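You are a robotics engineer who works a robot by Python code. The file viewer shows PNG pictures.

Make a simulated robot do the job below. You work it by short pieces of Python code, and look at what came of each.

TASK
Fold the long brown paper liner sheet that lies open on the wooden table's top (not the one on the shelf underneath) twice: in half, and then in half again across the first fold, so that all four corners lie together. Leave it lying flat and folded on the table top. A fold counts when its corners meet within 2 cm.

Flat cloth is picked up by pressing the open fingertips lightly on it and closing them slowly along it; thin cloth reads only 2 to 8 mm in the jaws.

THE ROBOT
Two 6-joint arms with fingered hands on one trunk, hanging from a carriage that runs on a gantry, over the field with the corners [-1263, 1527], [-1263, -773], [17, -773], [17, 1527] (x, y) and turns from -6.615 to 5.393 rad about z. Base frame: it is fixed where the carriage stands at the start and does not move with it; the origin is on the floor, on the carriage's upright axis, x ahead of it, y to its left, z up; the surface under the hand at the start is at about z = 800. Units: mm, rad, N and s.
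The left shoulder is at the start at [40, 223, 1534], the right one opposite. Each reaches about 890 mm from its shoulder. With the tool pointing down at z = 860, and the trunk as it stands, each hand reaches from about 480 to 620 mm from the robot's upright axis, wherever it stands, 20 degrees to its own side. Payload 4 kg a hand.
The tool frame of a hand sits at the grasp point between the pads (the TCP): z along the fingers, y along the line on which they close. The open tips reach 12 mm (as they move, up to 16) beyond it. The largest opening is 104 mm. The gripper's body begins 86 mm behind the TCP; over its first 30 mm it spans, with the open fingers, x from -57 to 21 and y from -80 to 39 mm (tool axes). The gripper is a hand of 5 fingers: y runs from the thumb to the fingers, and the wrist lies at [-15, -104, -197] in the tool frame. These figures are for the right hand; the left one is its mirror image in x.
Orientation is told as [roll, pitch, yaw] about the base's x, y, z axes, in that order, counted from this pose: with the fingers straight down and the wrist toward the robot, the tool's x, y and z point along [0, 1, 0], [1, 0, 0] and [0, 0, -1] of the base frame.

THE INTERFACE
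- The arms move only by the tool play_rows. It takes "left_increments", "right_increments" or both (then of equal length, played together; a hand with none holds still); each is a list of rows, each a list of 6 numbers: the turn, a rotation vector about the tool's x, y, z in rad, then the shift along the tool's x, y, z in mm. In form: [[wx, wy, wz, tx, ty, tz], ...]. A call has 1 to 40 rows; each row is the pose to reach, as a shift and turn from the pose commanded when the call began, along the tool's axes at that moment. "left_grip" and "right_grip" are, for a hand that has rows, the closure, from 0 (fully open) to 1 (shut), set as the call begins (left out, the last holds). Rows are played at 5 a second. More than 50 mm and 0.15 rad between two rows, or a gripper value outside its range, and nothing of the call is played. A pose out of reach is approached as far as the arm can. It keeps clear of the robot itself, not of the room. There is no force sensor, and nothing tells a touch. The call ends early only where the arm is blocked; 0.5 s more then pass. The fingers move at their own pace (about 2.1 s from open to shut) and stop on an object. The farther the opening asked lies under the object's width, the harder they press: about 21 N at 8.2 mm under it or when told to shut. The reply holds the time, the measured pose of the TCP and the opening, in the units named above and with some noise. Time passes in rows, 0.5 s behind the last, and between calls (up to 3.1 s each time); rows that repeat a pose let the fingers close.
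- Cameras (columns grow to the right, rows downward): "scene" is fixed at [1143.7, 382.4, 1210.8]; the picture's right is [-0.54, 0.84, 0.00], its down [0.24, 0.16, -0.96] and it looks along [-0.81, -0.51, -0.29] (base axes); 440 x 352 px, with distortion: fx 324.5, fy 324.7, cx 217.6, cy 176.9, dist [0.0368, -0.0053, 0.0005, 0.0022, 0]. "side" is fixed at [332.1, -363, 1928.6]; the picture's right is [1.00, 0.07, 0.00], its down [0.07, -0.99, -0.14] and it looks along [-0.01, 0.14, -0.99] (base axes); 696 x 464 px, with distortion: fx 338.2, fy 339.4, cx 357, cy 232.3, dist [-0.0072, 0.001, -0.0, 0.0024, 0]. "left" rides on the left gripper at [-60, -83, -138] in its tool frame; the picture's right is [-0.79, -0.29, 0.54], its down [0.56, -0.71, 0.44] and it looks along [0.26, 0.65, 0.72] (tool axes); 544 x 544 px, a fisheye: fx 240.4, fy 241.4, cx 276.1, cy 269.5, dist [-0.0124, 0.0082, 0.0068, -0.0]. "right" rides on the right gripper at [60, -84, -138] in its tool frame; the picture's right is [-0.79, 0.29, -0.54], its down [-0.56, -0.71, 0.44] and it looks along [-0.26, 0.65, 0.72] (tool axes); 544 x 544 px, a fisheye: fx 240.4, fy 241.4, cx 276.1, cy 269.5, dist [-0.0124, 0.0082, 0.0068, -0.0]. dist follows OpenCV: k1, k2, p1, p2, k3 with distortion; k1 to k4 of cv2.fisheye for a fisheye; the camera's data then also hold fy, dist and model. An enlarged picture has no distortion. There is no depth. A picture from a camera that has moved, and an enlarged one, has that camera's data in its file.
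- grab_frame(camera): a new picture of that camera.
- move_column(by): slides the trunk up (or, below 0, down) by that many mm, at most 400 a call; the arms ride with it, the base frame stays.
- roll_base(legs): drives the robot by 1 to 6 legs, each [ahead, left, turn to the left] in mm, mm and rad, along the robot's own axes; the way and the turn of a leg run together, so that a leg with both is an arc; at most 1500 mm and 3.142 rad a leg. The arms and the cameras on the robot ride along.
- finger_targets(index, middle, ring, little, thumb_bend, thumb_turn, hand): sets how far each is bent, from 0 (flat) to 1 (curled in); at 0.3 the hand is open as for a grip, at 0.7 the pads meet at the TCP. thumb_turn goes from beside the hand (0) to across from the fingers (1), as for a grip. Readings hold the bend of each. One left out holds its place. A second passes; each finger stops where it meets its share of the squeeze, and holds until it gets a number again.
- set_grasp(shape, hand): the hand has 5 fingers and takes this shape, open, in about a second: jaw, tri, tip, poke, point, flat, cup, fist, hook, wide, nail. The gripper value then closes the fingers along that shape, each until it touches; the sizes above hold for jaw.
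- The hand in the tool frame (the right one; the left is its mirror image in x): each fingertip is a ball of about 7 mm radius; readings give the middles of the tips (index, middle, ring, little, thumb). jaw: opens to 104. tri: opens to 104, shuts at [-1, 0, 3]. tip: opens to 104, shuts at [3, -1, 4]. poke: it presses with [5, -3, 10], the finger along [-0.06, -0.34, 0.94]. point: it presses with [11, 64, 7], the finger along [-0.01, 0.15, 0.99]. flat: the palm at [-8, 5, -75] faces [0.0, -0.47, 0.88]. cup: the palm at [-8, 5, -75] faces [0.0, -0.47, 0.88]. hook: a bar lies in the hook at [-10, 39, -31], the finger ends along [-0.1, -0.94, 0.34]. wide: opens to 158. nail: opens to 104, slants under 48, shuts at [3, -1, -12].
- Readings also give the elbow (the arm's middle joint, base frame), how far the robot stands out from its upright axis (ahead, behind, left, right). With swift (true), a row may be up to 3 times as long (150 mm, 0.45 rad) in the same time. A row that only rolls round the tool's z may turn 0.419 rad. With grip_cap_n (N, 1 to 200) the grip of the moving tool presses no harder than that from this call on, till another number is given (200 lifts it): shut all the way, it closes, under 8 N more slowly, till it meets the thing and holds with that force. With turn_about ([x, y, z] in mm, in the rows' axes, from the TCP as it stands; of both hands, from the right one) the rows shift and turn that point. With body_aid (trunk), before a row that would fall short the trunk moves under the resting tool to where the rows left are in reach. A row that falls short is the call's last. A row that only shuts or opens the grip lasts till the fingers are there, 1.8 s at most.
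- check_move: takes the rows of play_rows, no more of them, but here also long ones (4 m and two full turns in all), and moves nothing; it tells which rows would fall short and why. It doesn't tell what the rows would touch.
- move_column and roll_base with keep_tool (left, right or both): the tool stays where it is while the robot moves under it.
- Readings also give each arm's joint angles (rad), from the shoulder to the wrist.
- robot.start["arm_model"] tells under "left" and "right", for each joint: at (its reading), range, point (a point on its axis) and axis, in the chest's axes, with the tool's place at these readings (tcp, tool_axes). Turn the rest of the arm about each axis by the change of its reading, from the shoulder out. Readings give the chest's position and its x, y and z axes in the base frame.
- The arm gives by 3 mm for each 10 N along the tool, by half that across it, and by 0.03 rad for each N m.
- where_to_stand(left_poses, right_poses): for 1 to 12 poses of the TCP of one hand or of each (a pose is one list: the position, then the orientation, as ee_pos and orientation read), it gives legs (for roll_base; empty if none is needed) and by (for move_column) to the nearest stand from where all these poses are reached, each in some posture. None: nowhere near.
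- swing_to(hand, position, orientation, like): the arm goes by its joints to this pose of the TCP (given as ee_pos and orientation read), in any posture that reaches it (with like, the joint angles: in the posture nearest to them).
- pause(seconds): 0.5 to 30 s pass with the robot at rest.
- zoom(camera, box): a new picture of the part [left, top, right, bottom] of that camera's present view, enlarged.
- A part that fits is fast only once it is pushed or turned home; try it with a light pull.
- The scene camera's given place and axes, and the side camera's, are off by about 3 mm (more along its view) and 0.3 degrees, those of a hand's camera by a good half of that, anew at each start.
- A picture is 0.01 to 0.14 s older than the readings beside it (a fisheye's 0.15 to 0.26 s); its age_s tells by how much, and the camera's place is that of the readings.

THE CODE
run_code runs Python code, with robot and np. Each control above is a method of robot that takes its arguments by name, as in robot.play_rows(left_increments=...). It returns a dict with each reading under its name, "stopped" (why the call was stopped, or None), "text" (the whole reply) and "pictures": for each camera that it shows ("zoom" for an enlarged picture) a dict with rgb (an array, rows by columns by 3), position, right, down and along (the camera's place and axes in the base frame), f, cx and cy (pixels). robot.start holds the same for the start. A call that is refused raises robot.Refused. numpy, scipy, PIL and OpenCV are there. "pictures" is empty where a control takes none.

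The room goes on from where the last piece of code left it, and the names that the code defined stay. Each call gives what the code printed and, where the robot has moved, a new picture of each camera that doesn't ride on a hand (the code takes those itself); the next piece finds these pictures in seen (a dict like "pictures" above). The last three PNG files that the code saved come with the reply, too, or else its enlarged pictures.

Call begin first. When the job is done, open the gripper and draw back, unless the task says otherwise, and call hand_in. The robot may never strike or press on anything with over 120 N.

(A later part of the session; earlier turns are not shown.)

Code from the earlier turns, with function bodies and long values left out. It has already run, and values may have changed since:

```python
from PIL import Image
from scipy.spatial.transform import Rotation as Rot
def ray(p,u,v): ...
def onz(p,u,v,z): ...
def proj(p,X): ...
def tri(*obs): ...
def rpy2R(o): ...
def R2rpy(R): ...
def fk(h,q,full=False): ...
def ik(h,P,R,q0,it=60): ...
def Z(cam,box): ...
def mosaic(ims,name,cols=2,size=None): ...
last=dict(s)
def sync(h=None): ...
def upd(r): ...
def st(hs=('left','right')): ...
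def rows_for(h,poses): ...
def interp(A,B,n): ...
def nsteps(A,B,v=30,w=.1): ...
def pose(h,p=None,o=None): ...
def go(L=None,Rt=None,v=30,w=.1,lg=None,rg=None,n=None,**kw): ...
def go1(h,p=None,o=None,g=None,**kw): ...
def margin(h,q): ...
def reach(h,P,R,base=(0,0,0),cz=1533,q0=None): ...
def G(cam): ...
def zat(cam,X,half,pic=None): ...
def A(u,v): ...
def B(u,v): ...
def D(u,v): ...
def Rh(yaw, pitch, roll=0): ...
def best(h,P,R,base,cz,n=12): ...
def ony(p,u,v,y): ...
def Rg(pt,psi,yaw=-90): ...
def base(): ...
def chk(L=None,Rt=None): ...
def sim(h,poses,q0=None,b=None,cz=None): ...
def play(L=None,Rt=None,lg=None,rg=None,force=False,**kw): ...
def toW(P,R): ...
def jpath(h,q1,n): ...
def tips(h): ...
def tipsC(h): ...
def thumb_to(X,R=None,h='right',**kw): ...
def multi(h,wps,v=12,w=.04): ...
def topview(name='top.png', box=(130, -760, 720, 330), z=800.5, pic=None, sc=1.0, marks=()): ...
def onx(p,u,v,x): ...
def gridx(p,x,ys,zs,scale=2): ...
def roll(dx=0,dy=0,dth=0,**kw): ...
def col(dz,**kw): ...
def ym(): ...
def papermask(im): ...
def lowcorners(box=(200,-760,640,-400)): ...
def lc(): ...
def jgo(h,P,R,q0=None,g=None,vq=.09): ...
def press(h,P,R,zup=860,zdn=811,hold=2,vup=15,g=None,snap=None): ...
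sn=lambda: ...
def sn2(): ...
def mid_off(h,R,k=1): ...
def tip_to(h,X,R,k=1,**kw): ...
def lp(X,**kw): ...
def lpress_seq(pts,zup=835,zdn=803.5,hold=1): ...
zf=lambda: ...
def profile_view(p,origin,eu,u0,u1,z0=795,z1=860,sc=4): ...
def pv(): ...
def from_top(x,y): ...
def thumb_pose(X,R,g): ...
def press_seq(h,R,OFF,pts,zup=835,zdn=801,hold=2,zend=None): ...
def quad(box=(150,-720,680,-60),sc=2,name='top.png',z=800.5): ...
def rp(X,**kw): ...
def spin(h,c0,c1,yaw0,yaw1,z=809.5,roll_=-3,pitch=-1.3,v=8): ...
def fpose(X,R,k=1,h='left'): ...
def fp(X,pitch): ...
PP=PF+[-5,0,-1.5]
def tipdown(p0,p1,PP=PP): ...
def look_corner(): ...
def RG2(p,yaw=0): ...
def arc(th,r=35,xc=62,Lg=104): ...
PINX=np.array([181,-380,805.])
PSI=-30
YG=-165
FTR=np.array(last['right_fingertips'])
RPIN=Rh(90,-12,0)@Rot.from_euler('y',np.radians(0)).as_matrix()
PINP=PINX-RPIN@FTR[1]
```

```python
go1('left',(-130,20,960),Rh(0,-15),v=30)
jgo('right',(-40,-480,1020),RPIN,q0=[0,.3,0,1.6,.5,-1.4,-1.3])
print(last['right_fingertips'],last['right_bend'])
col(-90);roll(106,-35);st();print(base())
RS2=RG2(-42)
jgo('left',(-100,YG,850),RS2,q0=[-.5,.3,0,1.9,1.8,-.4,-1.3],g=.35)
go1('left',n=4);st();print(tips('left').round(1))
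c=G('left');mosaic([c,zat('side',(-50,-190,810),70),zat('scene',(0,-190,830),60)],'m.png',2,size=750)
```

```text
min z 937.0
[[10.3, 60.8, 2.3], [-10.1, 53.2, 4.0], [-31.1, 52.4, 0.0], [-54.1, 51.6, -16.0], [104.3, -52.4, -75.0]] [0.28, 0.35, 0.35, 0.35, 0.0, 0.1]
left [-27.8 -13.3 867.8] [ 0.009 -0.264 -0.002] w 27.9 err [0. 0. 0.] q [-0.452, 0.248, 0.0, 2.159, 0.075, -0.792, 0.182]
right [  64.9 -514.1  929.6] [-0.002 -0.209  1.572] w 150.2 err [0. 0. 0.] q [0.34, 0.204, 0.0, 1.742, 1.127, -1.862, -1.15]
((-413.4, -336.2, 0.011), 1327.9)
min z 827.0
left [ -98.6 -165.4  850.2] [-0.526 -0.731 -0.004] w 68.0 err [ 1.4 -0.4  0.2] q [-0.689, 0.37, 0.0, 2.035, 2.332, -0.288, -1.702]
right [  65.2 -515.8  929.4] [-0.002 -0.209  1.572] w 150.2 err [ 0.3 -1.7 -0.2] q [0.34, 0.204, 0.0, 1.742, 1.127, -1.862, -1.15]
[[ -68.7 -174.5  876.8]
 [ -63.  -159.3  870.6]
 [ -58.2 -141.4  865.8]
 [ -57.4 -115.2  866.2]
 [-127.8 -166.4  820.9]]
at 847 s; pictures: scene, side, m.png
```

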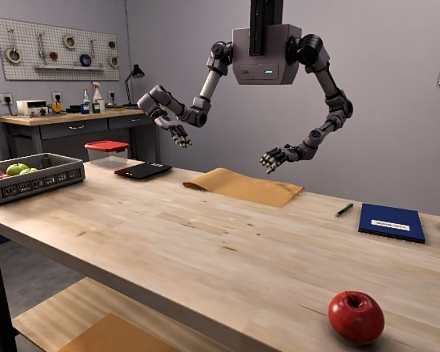

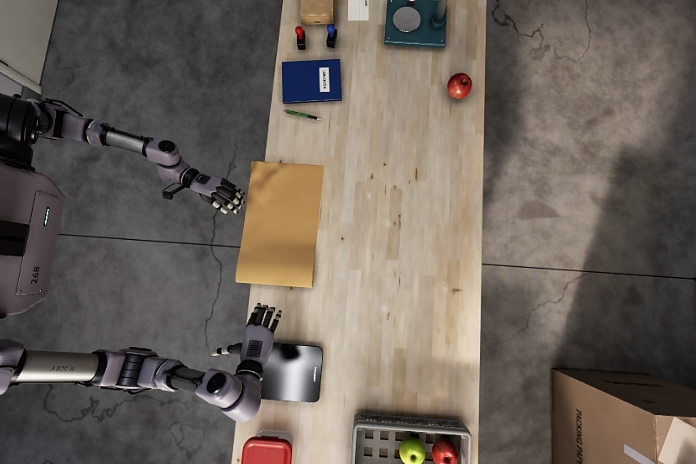

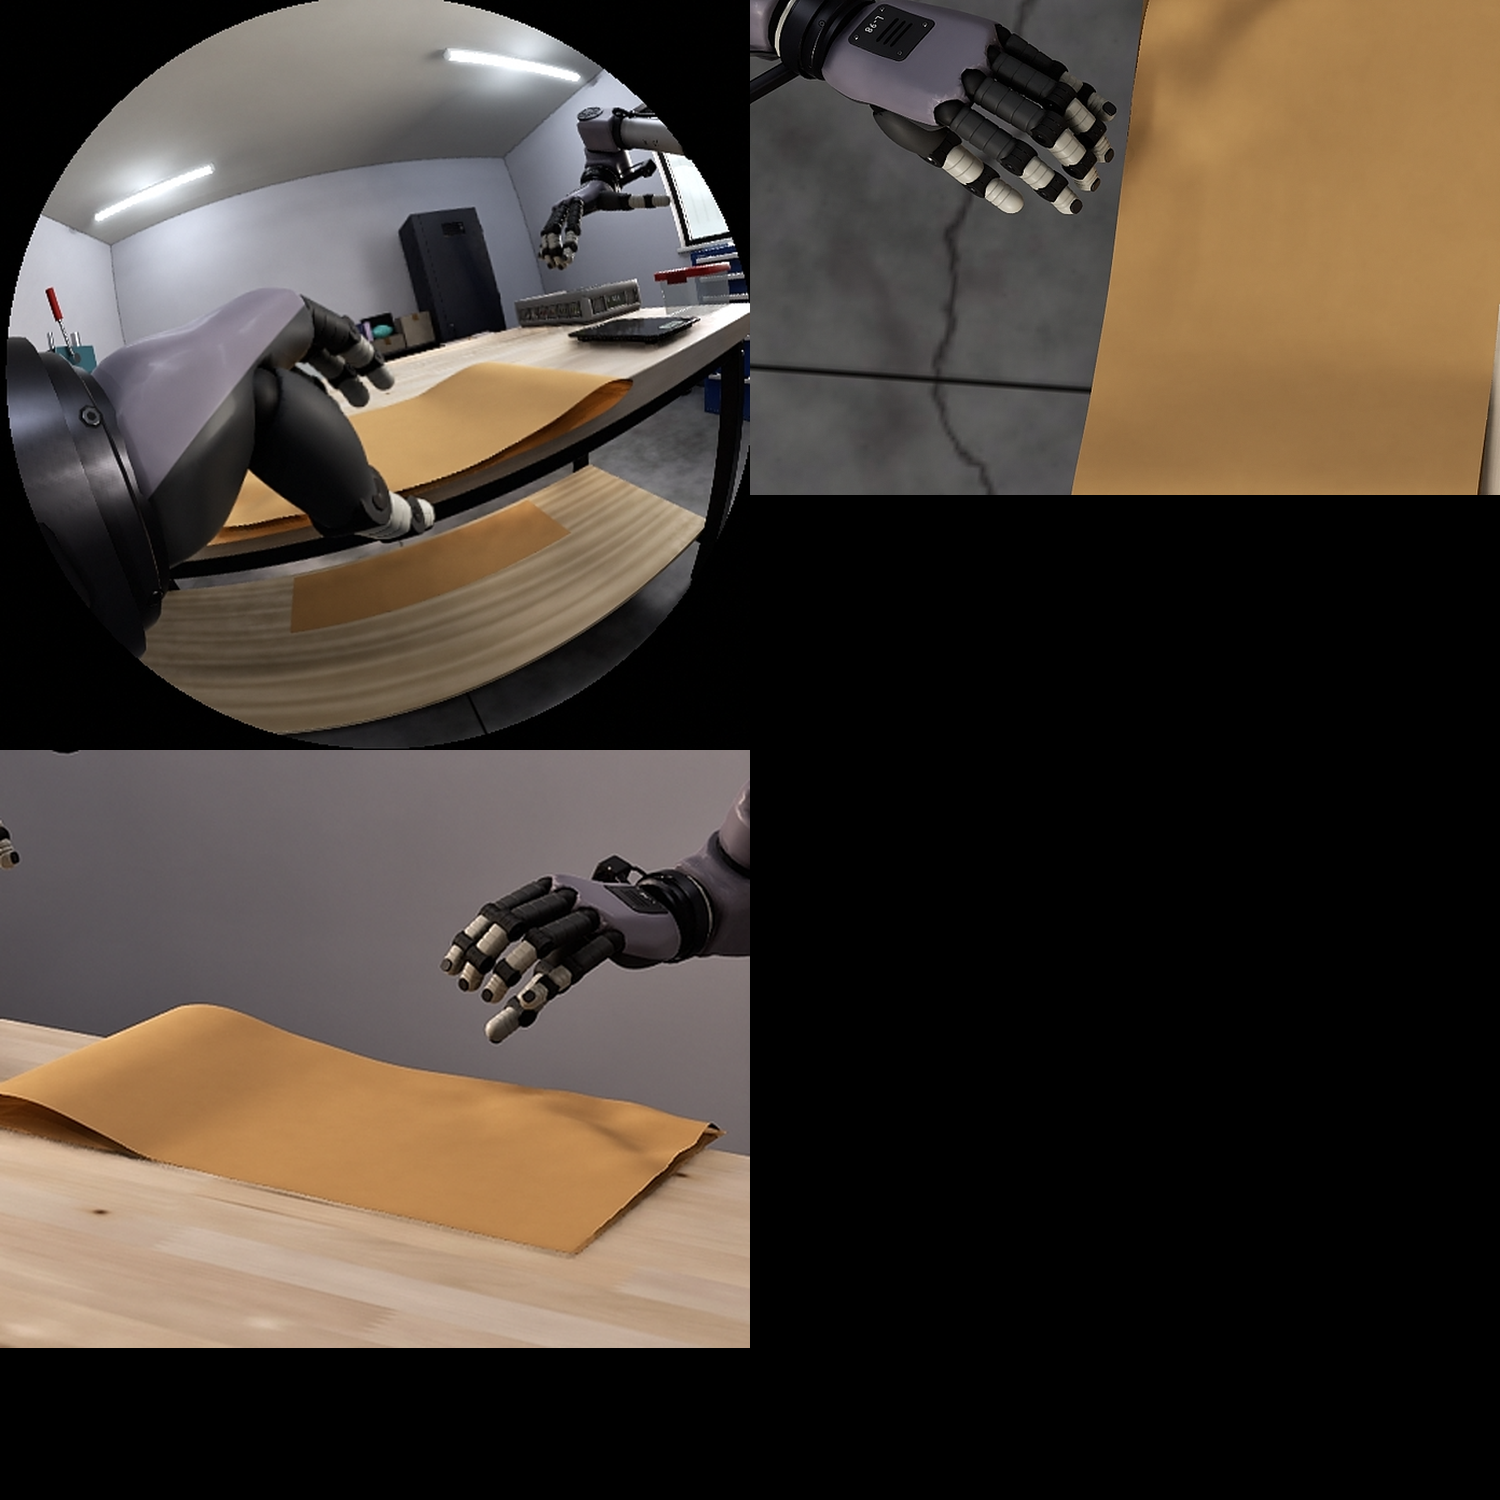

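```python
upd(robot.finger_targets(index=.37,hand='right'));upd(robot.pause(seconds=1));FTR=np.array(last['right_fingertips']);print((FTR@RPIN.T).round(1))
OFFP=RPIN@FTR[1]
def pin_to(X,**kw): return go1('right',np.array(X,float)-OFFP,RPIN,**kw)
pin_to((177,-381,870),v=25);pin_to((177,-381,825),v=10);pin_to((177,-381,803.5),v=4)
print(tips('right').round(1))
thumb_to((-105,YG,783),h='left',v=15);thumb_to((-47,YG,783),h='left',v=10);thumb_to((-46,YG,792),h='left',v=4)
print(tips('left').round(1));st()
c=G('left');mosaic([c,zat('left',(-55,YG,800),50,c),zat('side',(-50,-190,810),40),zat('scene',(100,-300,830),50)],'m.png',2,size=700)
```

```text
[[ -11.7   61.    12.1]
 [  10.1   52.9    7.1]
 [  31.1   51.3   10.9]
 [  54.1   47.1   26.4]
 [-104.3  -66.8   62.5]]
[[ 156.4 -373.6  812.1]
 [ 177.6 -380.7  807.8]
 [ 199.2 -383.3  811. ]
 [ 222.1 -387.5  826.6]
 [  63.6 -501.9  861. ]]
[[  14.6 -173.7  849.1]
 [  20.2 -158.5  843. ]
 [  25.  -140.6  838.1]
 [  25.7 -114.4  838.5]
 [ -44.9 -165.9  792.8]]
left [ -15.4 -164.7  822.7] [-0.527 -0.727 -0.001] w 68.0 err [ 1.3 -0.9  0.6] q [-0.449, 0.227, 0.0, 1.874, 1.859, -0.356, -1.314]
right [ 168.3 -434.4  799.5] [-0.006 -0.217  1.573] w 150.8 err [ 1.4 -0.5  3.1] q [0.791, -0.024, 0.0, 0.579, 0.86, -1.419, -1.71]
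at 858 s; pictures: scene, side, m.png
```

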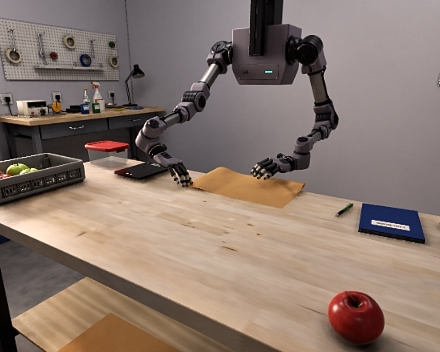

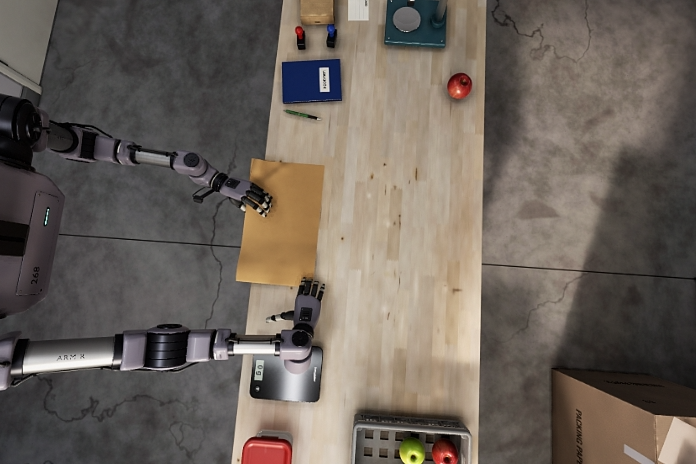

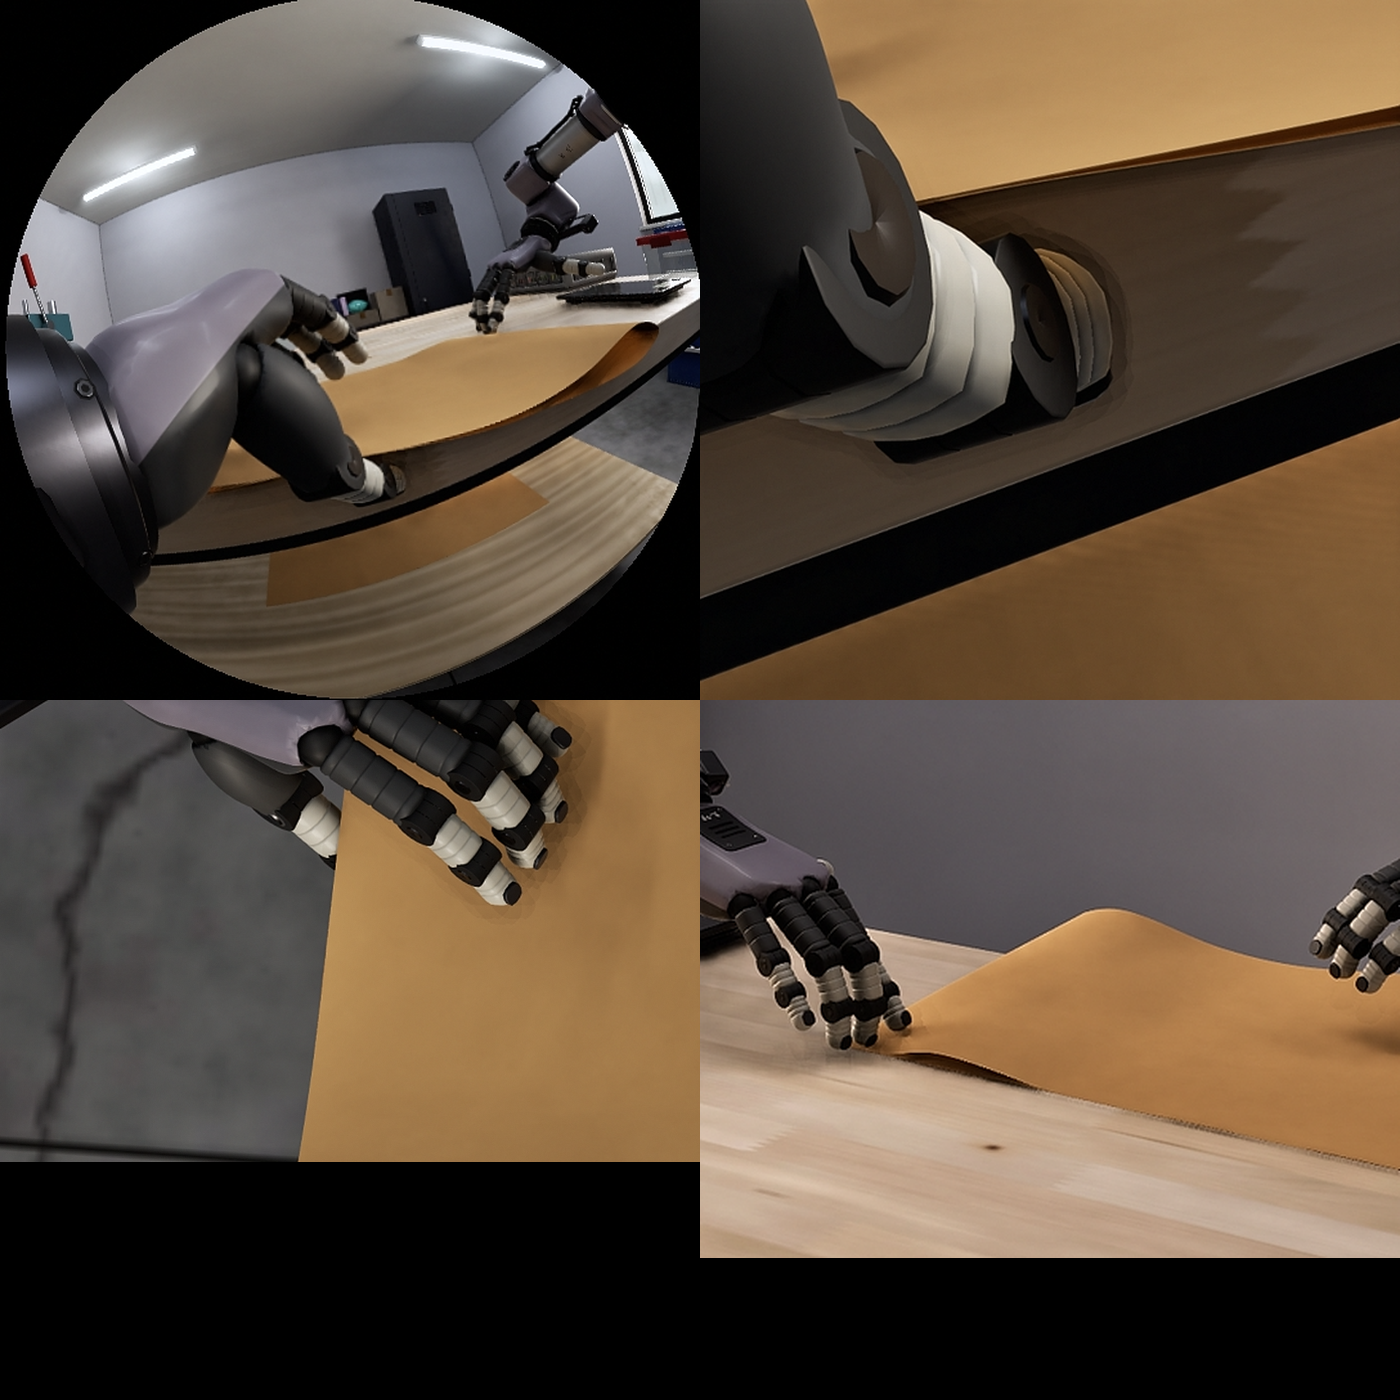

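```python
upd(robot.finger_targets(index=.43,hand='right'));print(tips('right').round(1))
thumb_to((-38,YG,830),h='left',v=5)
a=Z('left',[200,220,440,460]);a2=zat('side',(-30,-190,830),40)
go1('left',(-22,YG,860),g=1.0,n=7,grip_cap_n=10);go1('left',n=4)
st();print(last['left_fingertips'])
mosaic([a,a2,Z('left',[200,220,440,460]),zat('scene',(50,-200,830),70)],'m.png',2,size=700)
```

```text
[[ 157.5 -375.4  811.1]
 [ 177.8 -380.6  807.7]
 [ 199.4 -383.2  811. ]
 [ 222.3 -387.4  826.6]
 [  63.8 -501.8  860.8]]
left [ -21.9 -166.1  860.6] [-0.527 -0.731 -0.003] w 0.0 err [ 0.1 -1.1  0.6] q [-0.504, 0.195, 0.0, 2.037, 1.536, -0.344, -1.007]
right [ 168.4 -434.3  799.5] [-0.006 -0.217  1.573] w 149.9 err [ 1.5 -0.4  3.1] q [0.791, -0.024, 0.0, 0.579, 0.86, -1.419, -1.71]
[[-6.1, 2.2, 4.4], [9.8, 2.0, 4.5], [26.1, 0.6, 1.6], [51.3, 41.2, -11.9], [0.1, -11.0, 4.0]]
at 864 s; pictures: scene, side, m.png
```

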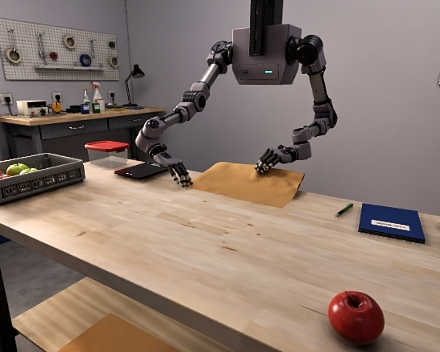

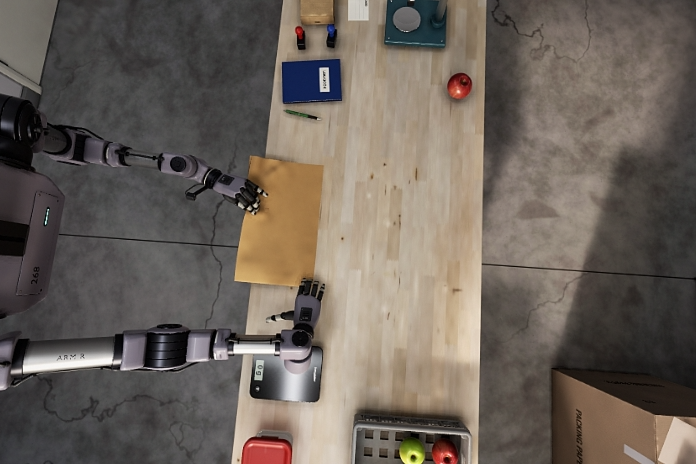

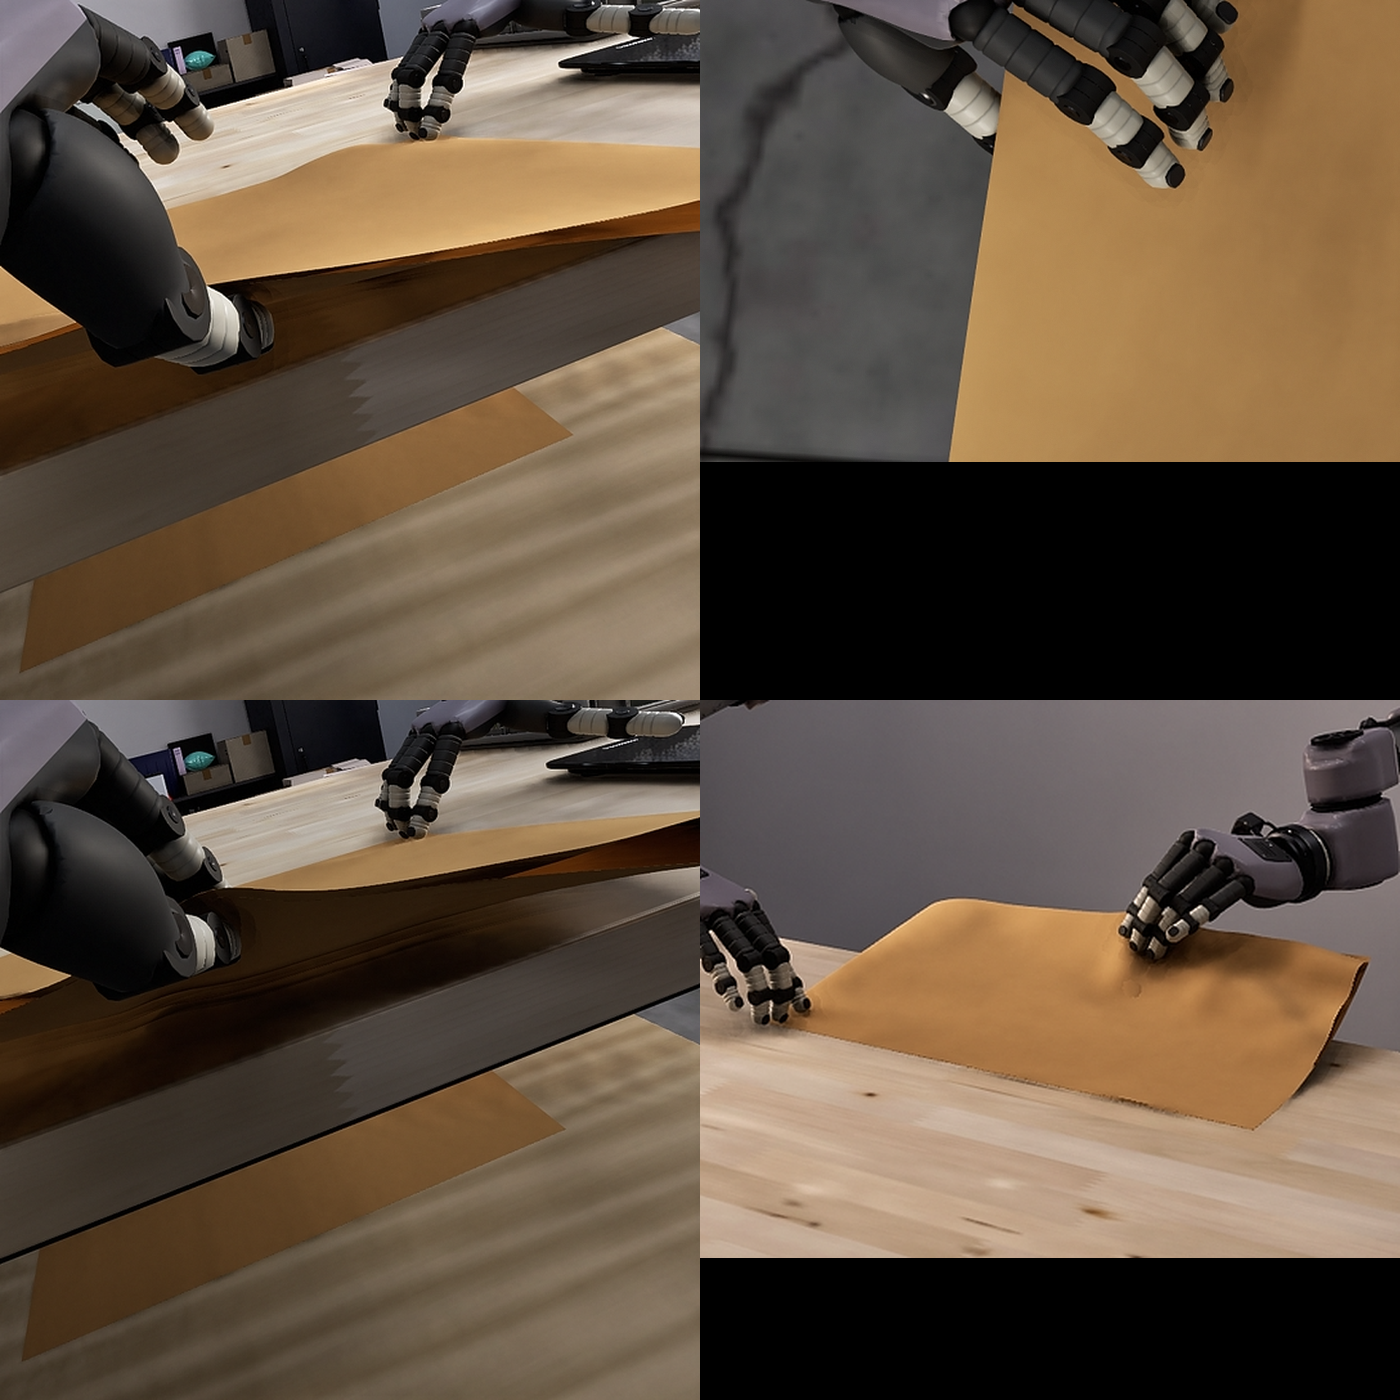

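```python
def views(name='m.png'):
    c=G('left');mosaic([zat('scene',(70,-200,850),70),zat('side',(50,-200,850),115),c,G('right')],name,2,size=700)
play(L=multi('left',[(arc(60)+[0,0,-2],RG2(-28)),(arc(78)+[0,0,-2],RG2(-15))],v=5,w=.035));st();print(last['left_fingertips'])
views()
```

```text
left [  35.9 -166.   906.5] [-0.527 -0.264  0.005] w 0.0 err [ 1.  -1.   1.4] q [-0.213, 0.003, 0.0, 2.14, 0.499, -1.009, 0.056]
right [ 168.5 -434.4  799.5] [-0.006 -0.217  1.573] w 149.9 err [ 1.6 -0.5  3.1] q [0.791, -0.024, 0.0, 0.579, 0.86, -1.419, -1.71]
[[-6.1, 2.2, 4.4], [10.5, 1.4, 5.1], [25.6, 0.5, -0.2], [51.3, 41.2, -11.9], [0.7, -11.7, 4.0]]
at 869 s; pictures: scene, side, m.png
```

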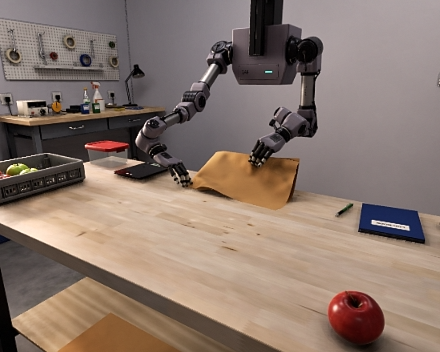

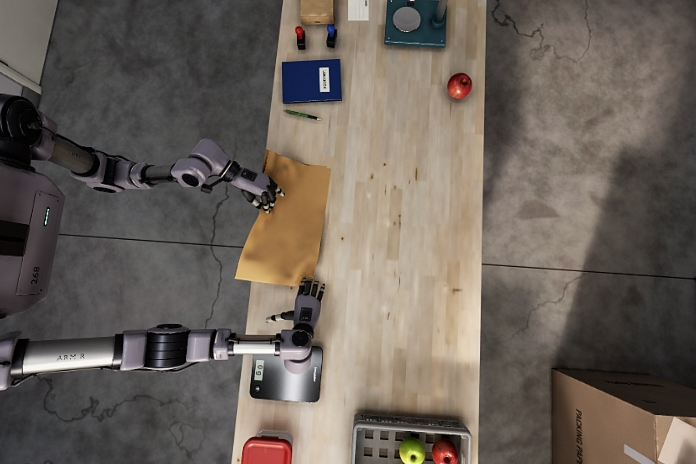

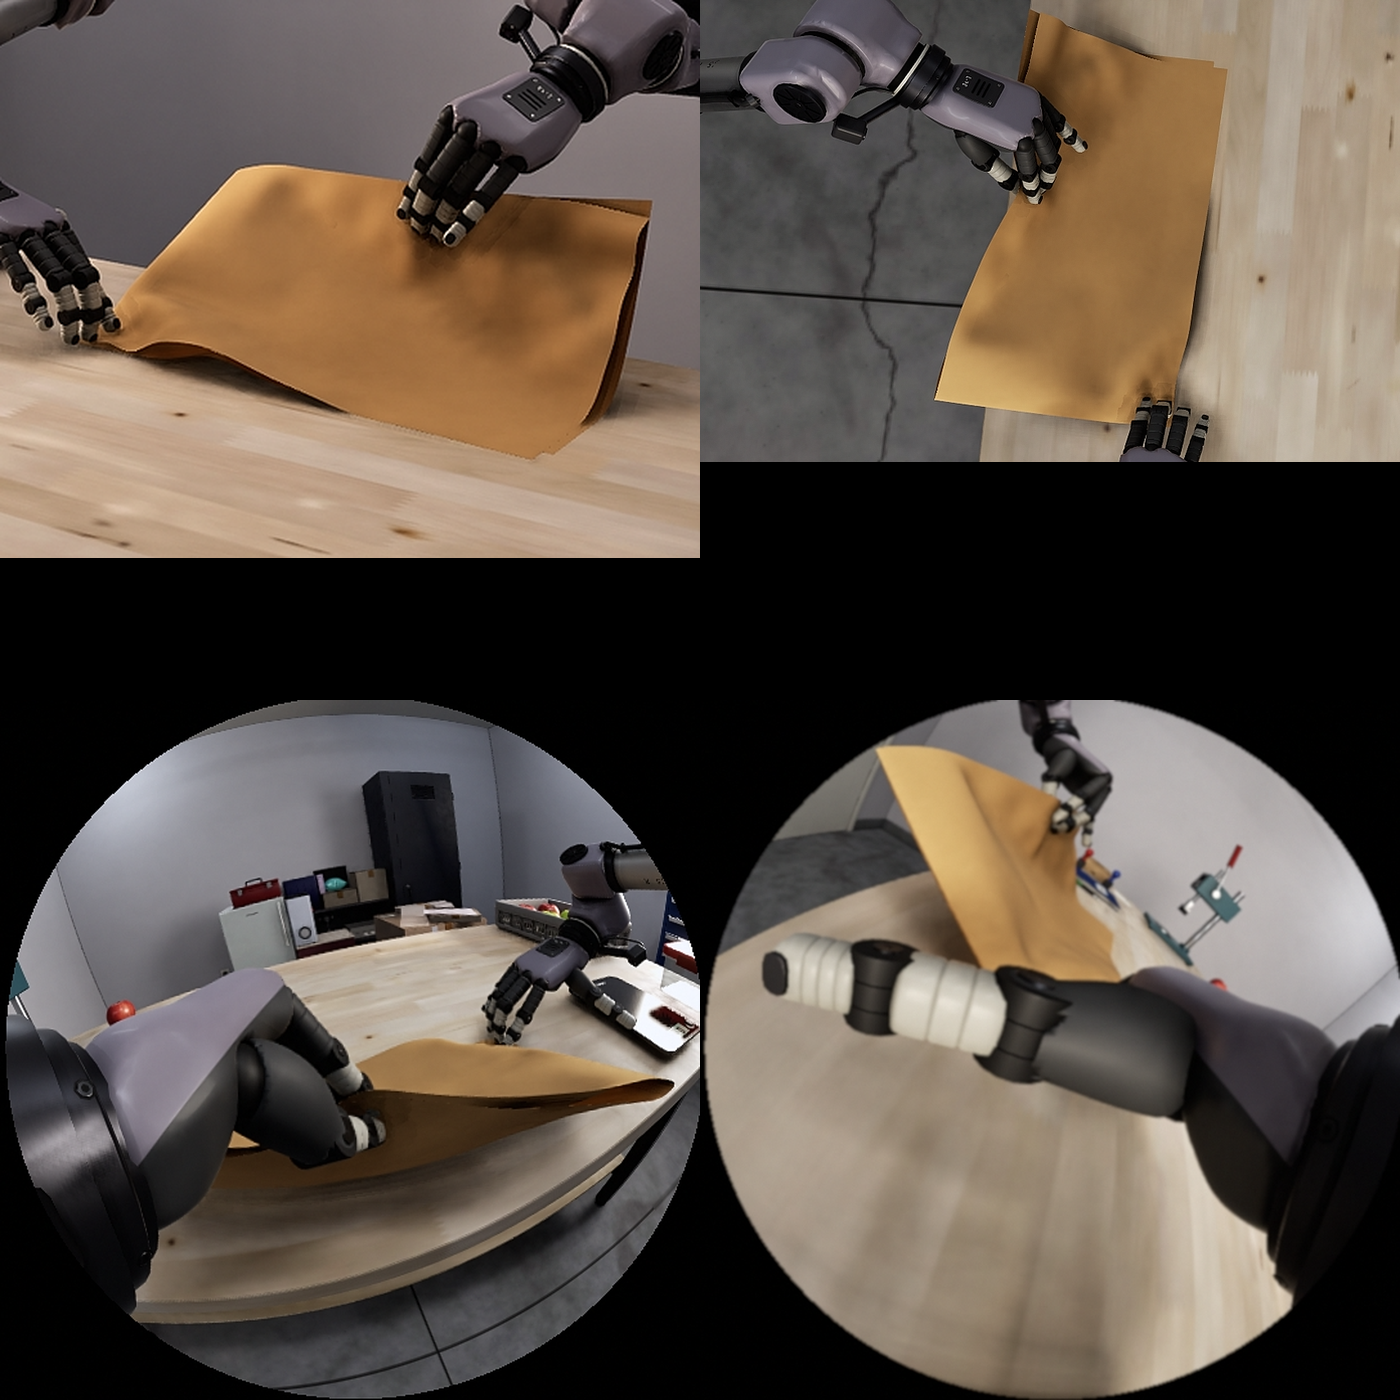

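```python
play(L=multi('left',[(arc(60)+[0,0,-2],RG2(-28)),((-24,YG,855),RG2(-42))],v=6,w=.04))
pin_to((177,-381,822),v=5);pin_to((150,-430,880),v=20)
upd(robot.finger_targets(index=.16,middle=.16,ring=.14,little=.0,hand='right'));upd(robot.pause(seconds=1.5))
FTR=np.array(last['right_fingertips']);print(FTR,last['right_bend'])
for p_ in (0,-6): print((FTR@Rh(90,p_).T).round(1))
_=topview('top.png',(-150,-520,450,120),sc=1.4)
mosaic([zat('scene',(70,-250,850),70),G('left')],'m.png',2,size=700)
```

```text
[[ 14.   75.8  -6.3]
 [ -9.9  83.4  -1.9]
 [-33.1  79.5  -9. ]
 [-57.   63.3 -24.5]
 [104.3 -52.4 -75. ]] [0.17, 0.16, 0.16, 0.18, 0.0, 0.1]
[[ -14.    75.8    6.3]
 [   9.9   83.4    1.9]
 [  33.1   79.5    9. ]
 [  57.    63.3   24.5]
 [-104.3  -52.4   75. ]]
[[ -14.    74.7   14.2]
 [   9.9   82.7   10.6]
 [  33.1   78.1   17.3]
 [  57.    60.4   31. ]
 [-104.3  -60.    69.1]]
at 877 s; pictures: scene, side, top.png, m.png
```

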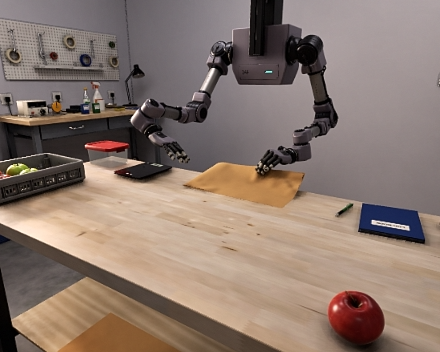

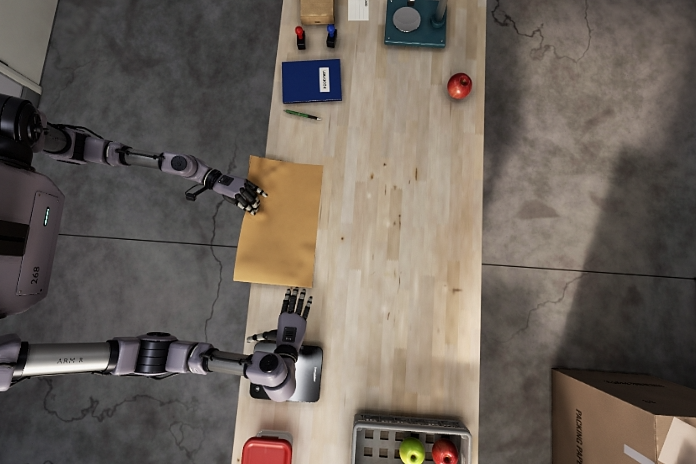

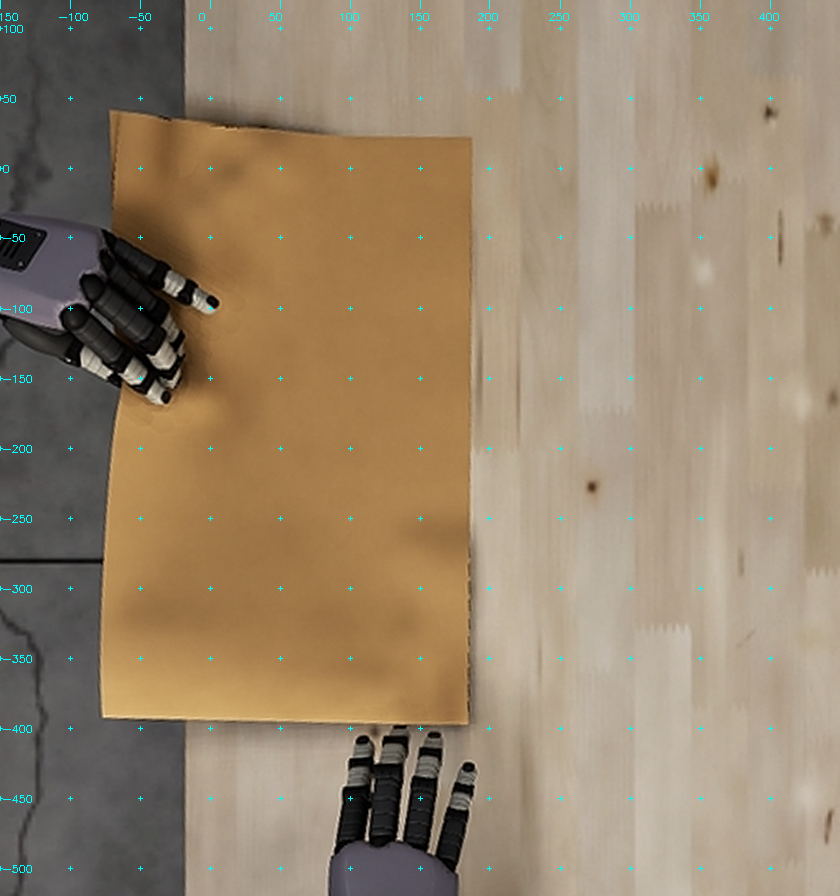

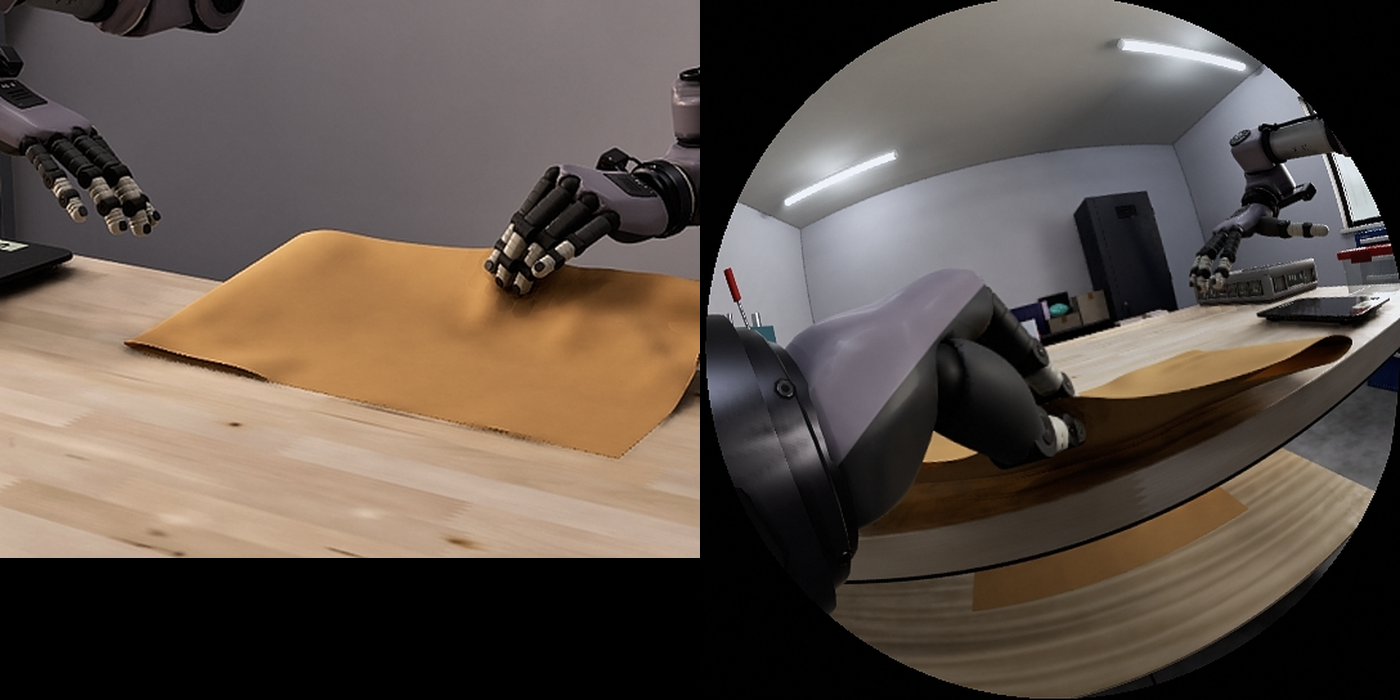

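```python
RPIN=Rot.from_euler('y',np.radians(-10)).as_matrix()@Rh(90,0)
print((FTR@RPIN.T).round(1))
OFFP=RPIN@FTR[0]
pin_to((74,-384,870),v=20,w=.06);pin_to((74,-384,835),v=10);pin_to((74,-384,802),v=4)
print(tips('right').round(1));st(['right'])
a=zat('scene',(70,-300,830),50)
play(L=multi('left',[(arc(60,25)+[0,0,-2],RG2(-28)),(arc(78,25)+[0,0,-2],RG2(-15))],v=5,w=.035))
views();Image.fromarray(a['rgb']).save('a.png')
```

```text
[[ -14.9   75.8    3.8]
 [   9.4   83.4    3.6]
 [  31.    79.5   14.6]
 [  51.9   63.3   34. ]
 [-115.7  -52.4   55.7]]
[[  74.6 -381.6  807.3]
 [  98.  -376.8  807.1]
 [ 119.7 -381.2  817. ]
 [ 140.5 -386.5  847.8]
 [ -26.4 -515.2  855.1]]
right [  89.1 -461.4  800.3] [-0.176 -0.015  1.576] w 157.9 err [ 0.2 -1.6  2.1] q [0.283, -0.091, 0.0, 1.471, 0.571, -1.567, -1.555]
at 887 s; pictures: scene, side, m.png, a.png
```

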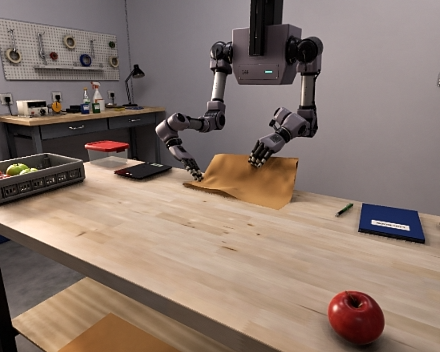

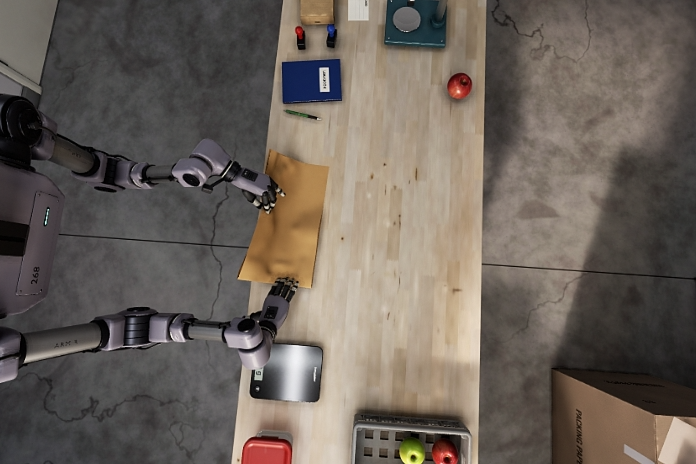

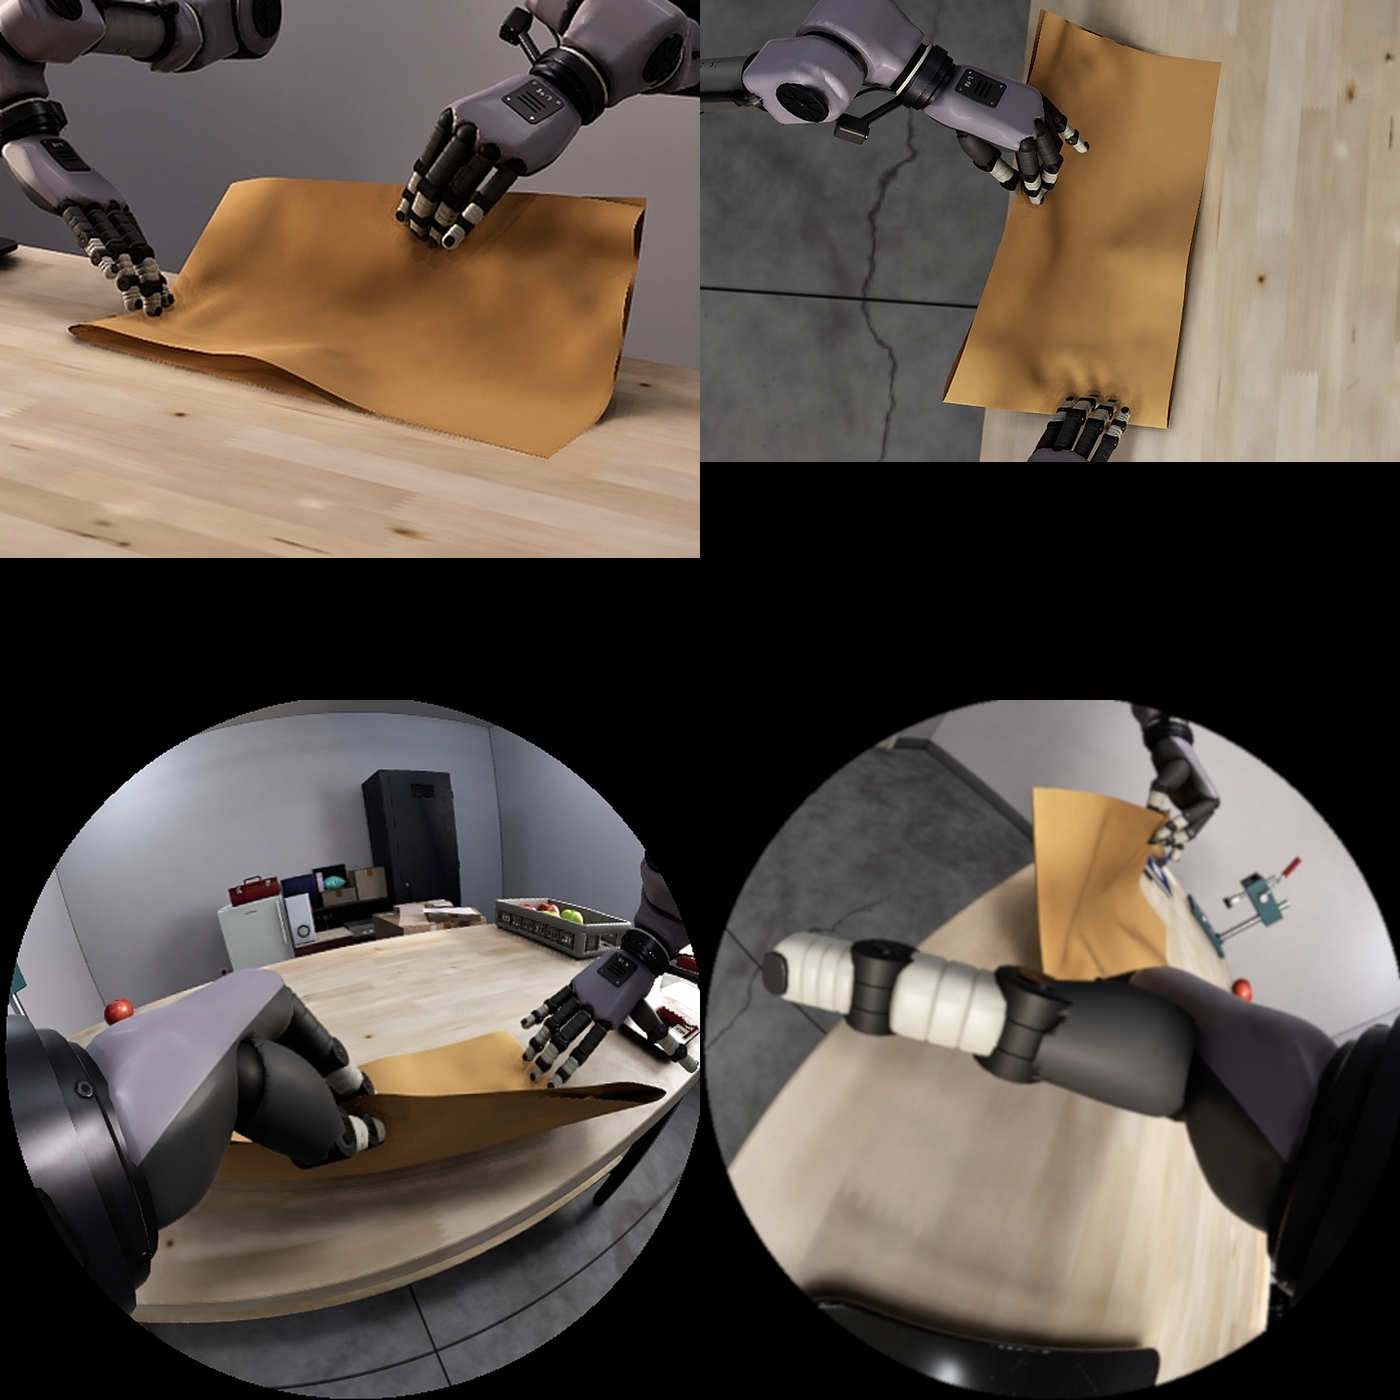

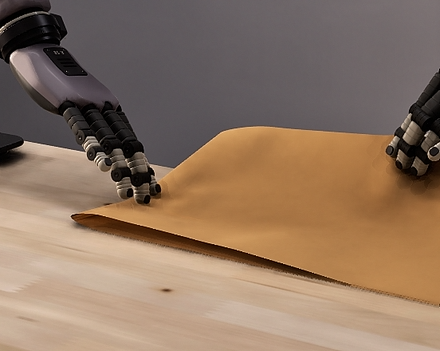

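```python
def RG3(p,a_):  # extra turn about the sheet's normal at the grip
    return Rg(p,PSI+a_,0)
P=arc(90,25)+[0,2,0]
play(L=multi('left',[(P,Rot.from_euler('z',np.radians(10)).as_matrix()@RG2(-3))],v=4,w=.03));st(['left'])
views()
```

```text
left [  57.4 -165.3  912. ] [-0.526 -0.05   0.173] w 0.0 err [ 0.8 -2.3  1.6] q [-0.075, -0.105, 0.0, 2.089, 0.239, -1.236, 0.298]
at 890 s; pictures: scene, side, m.png
```

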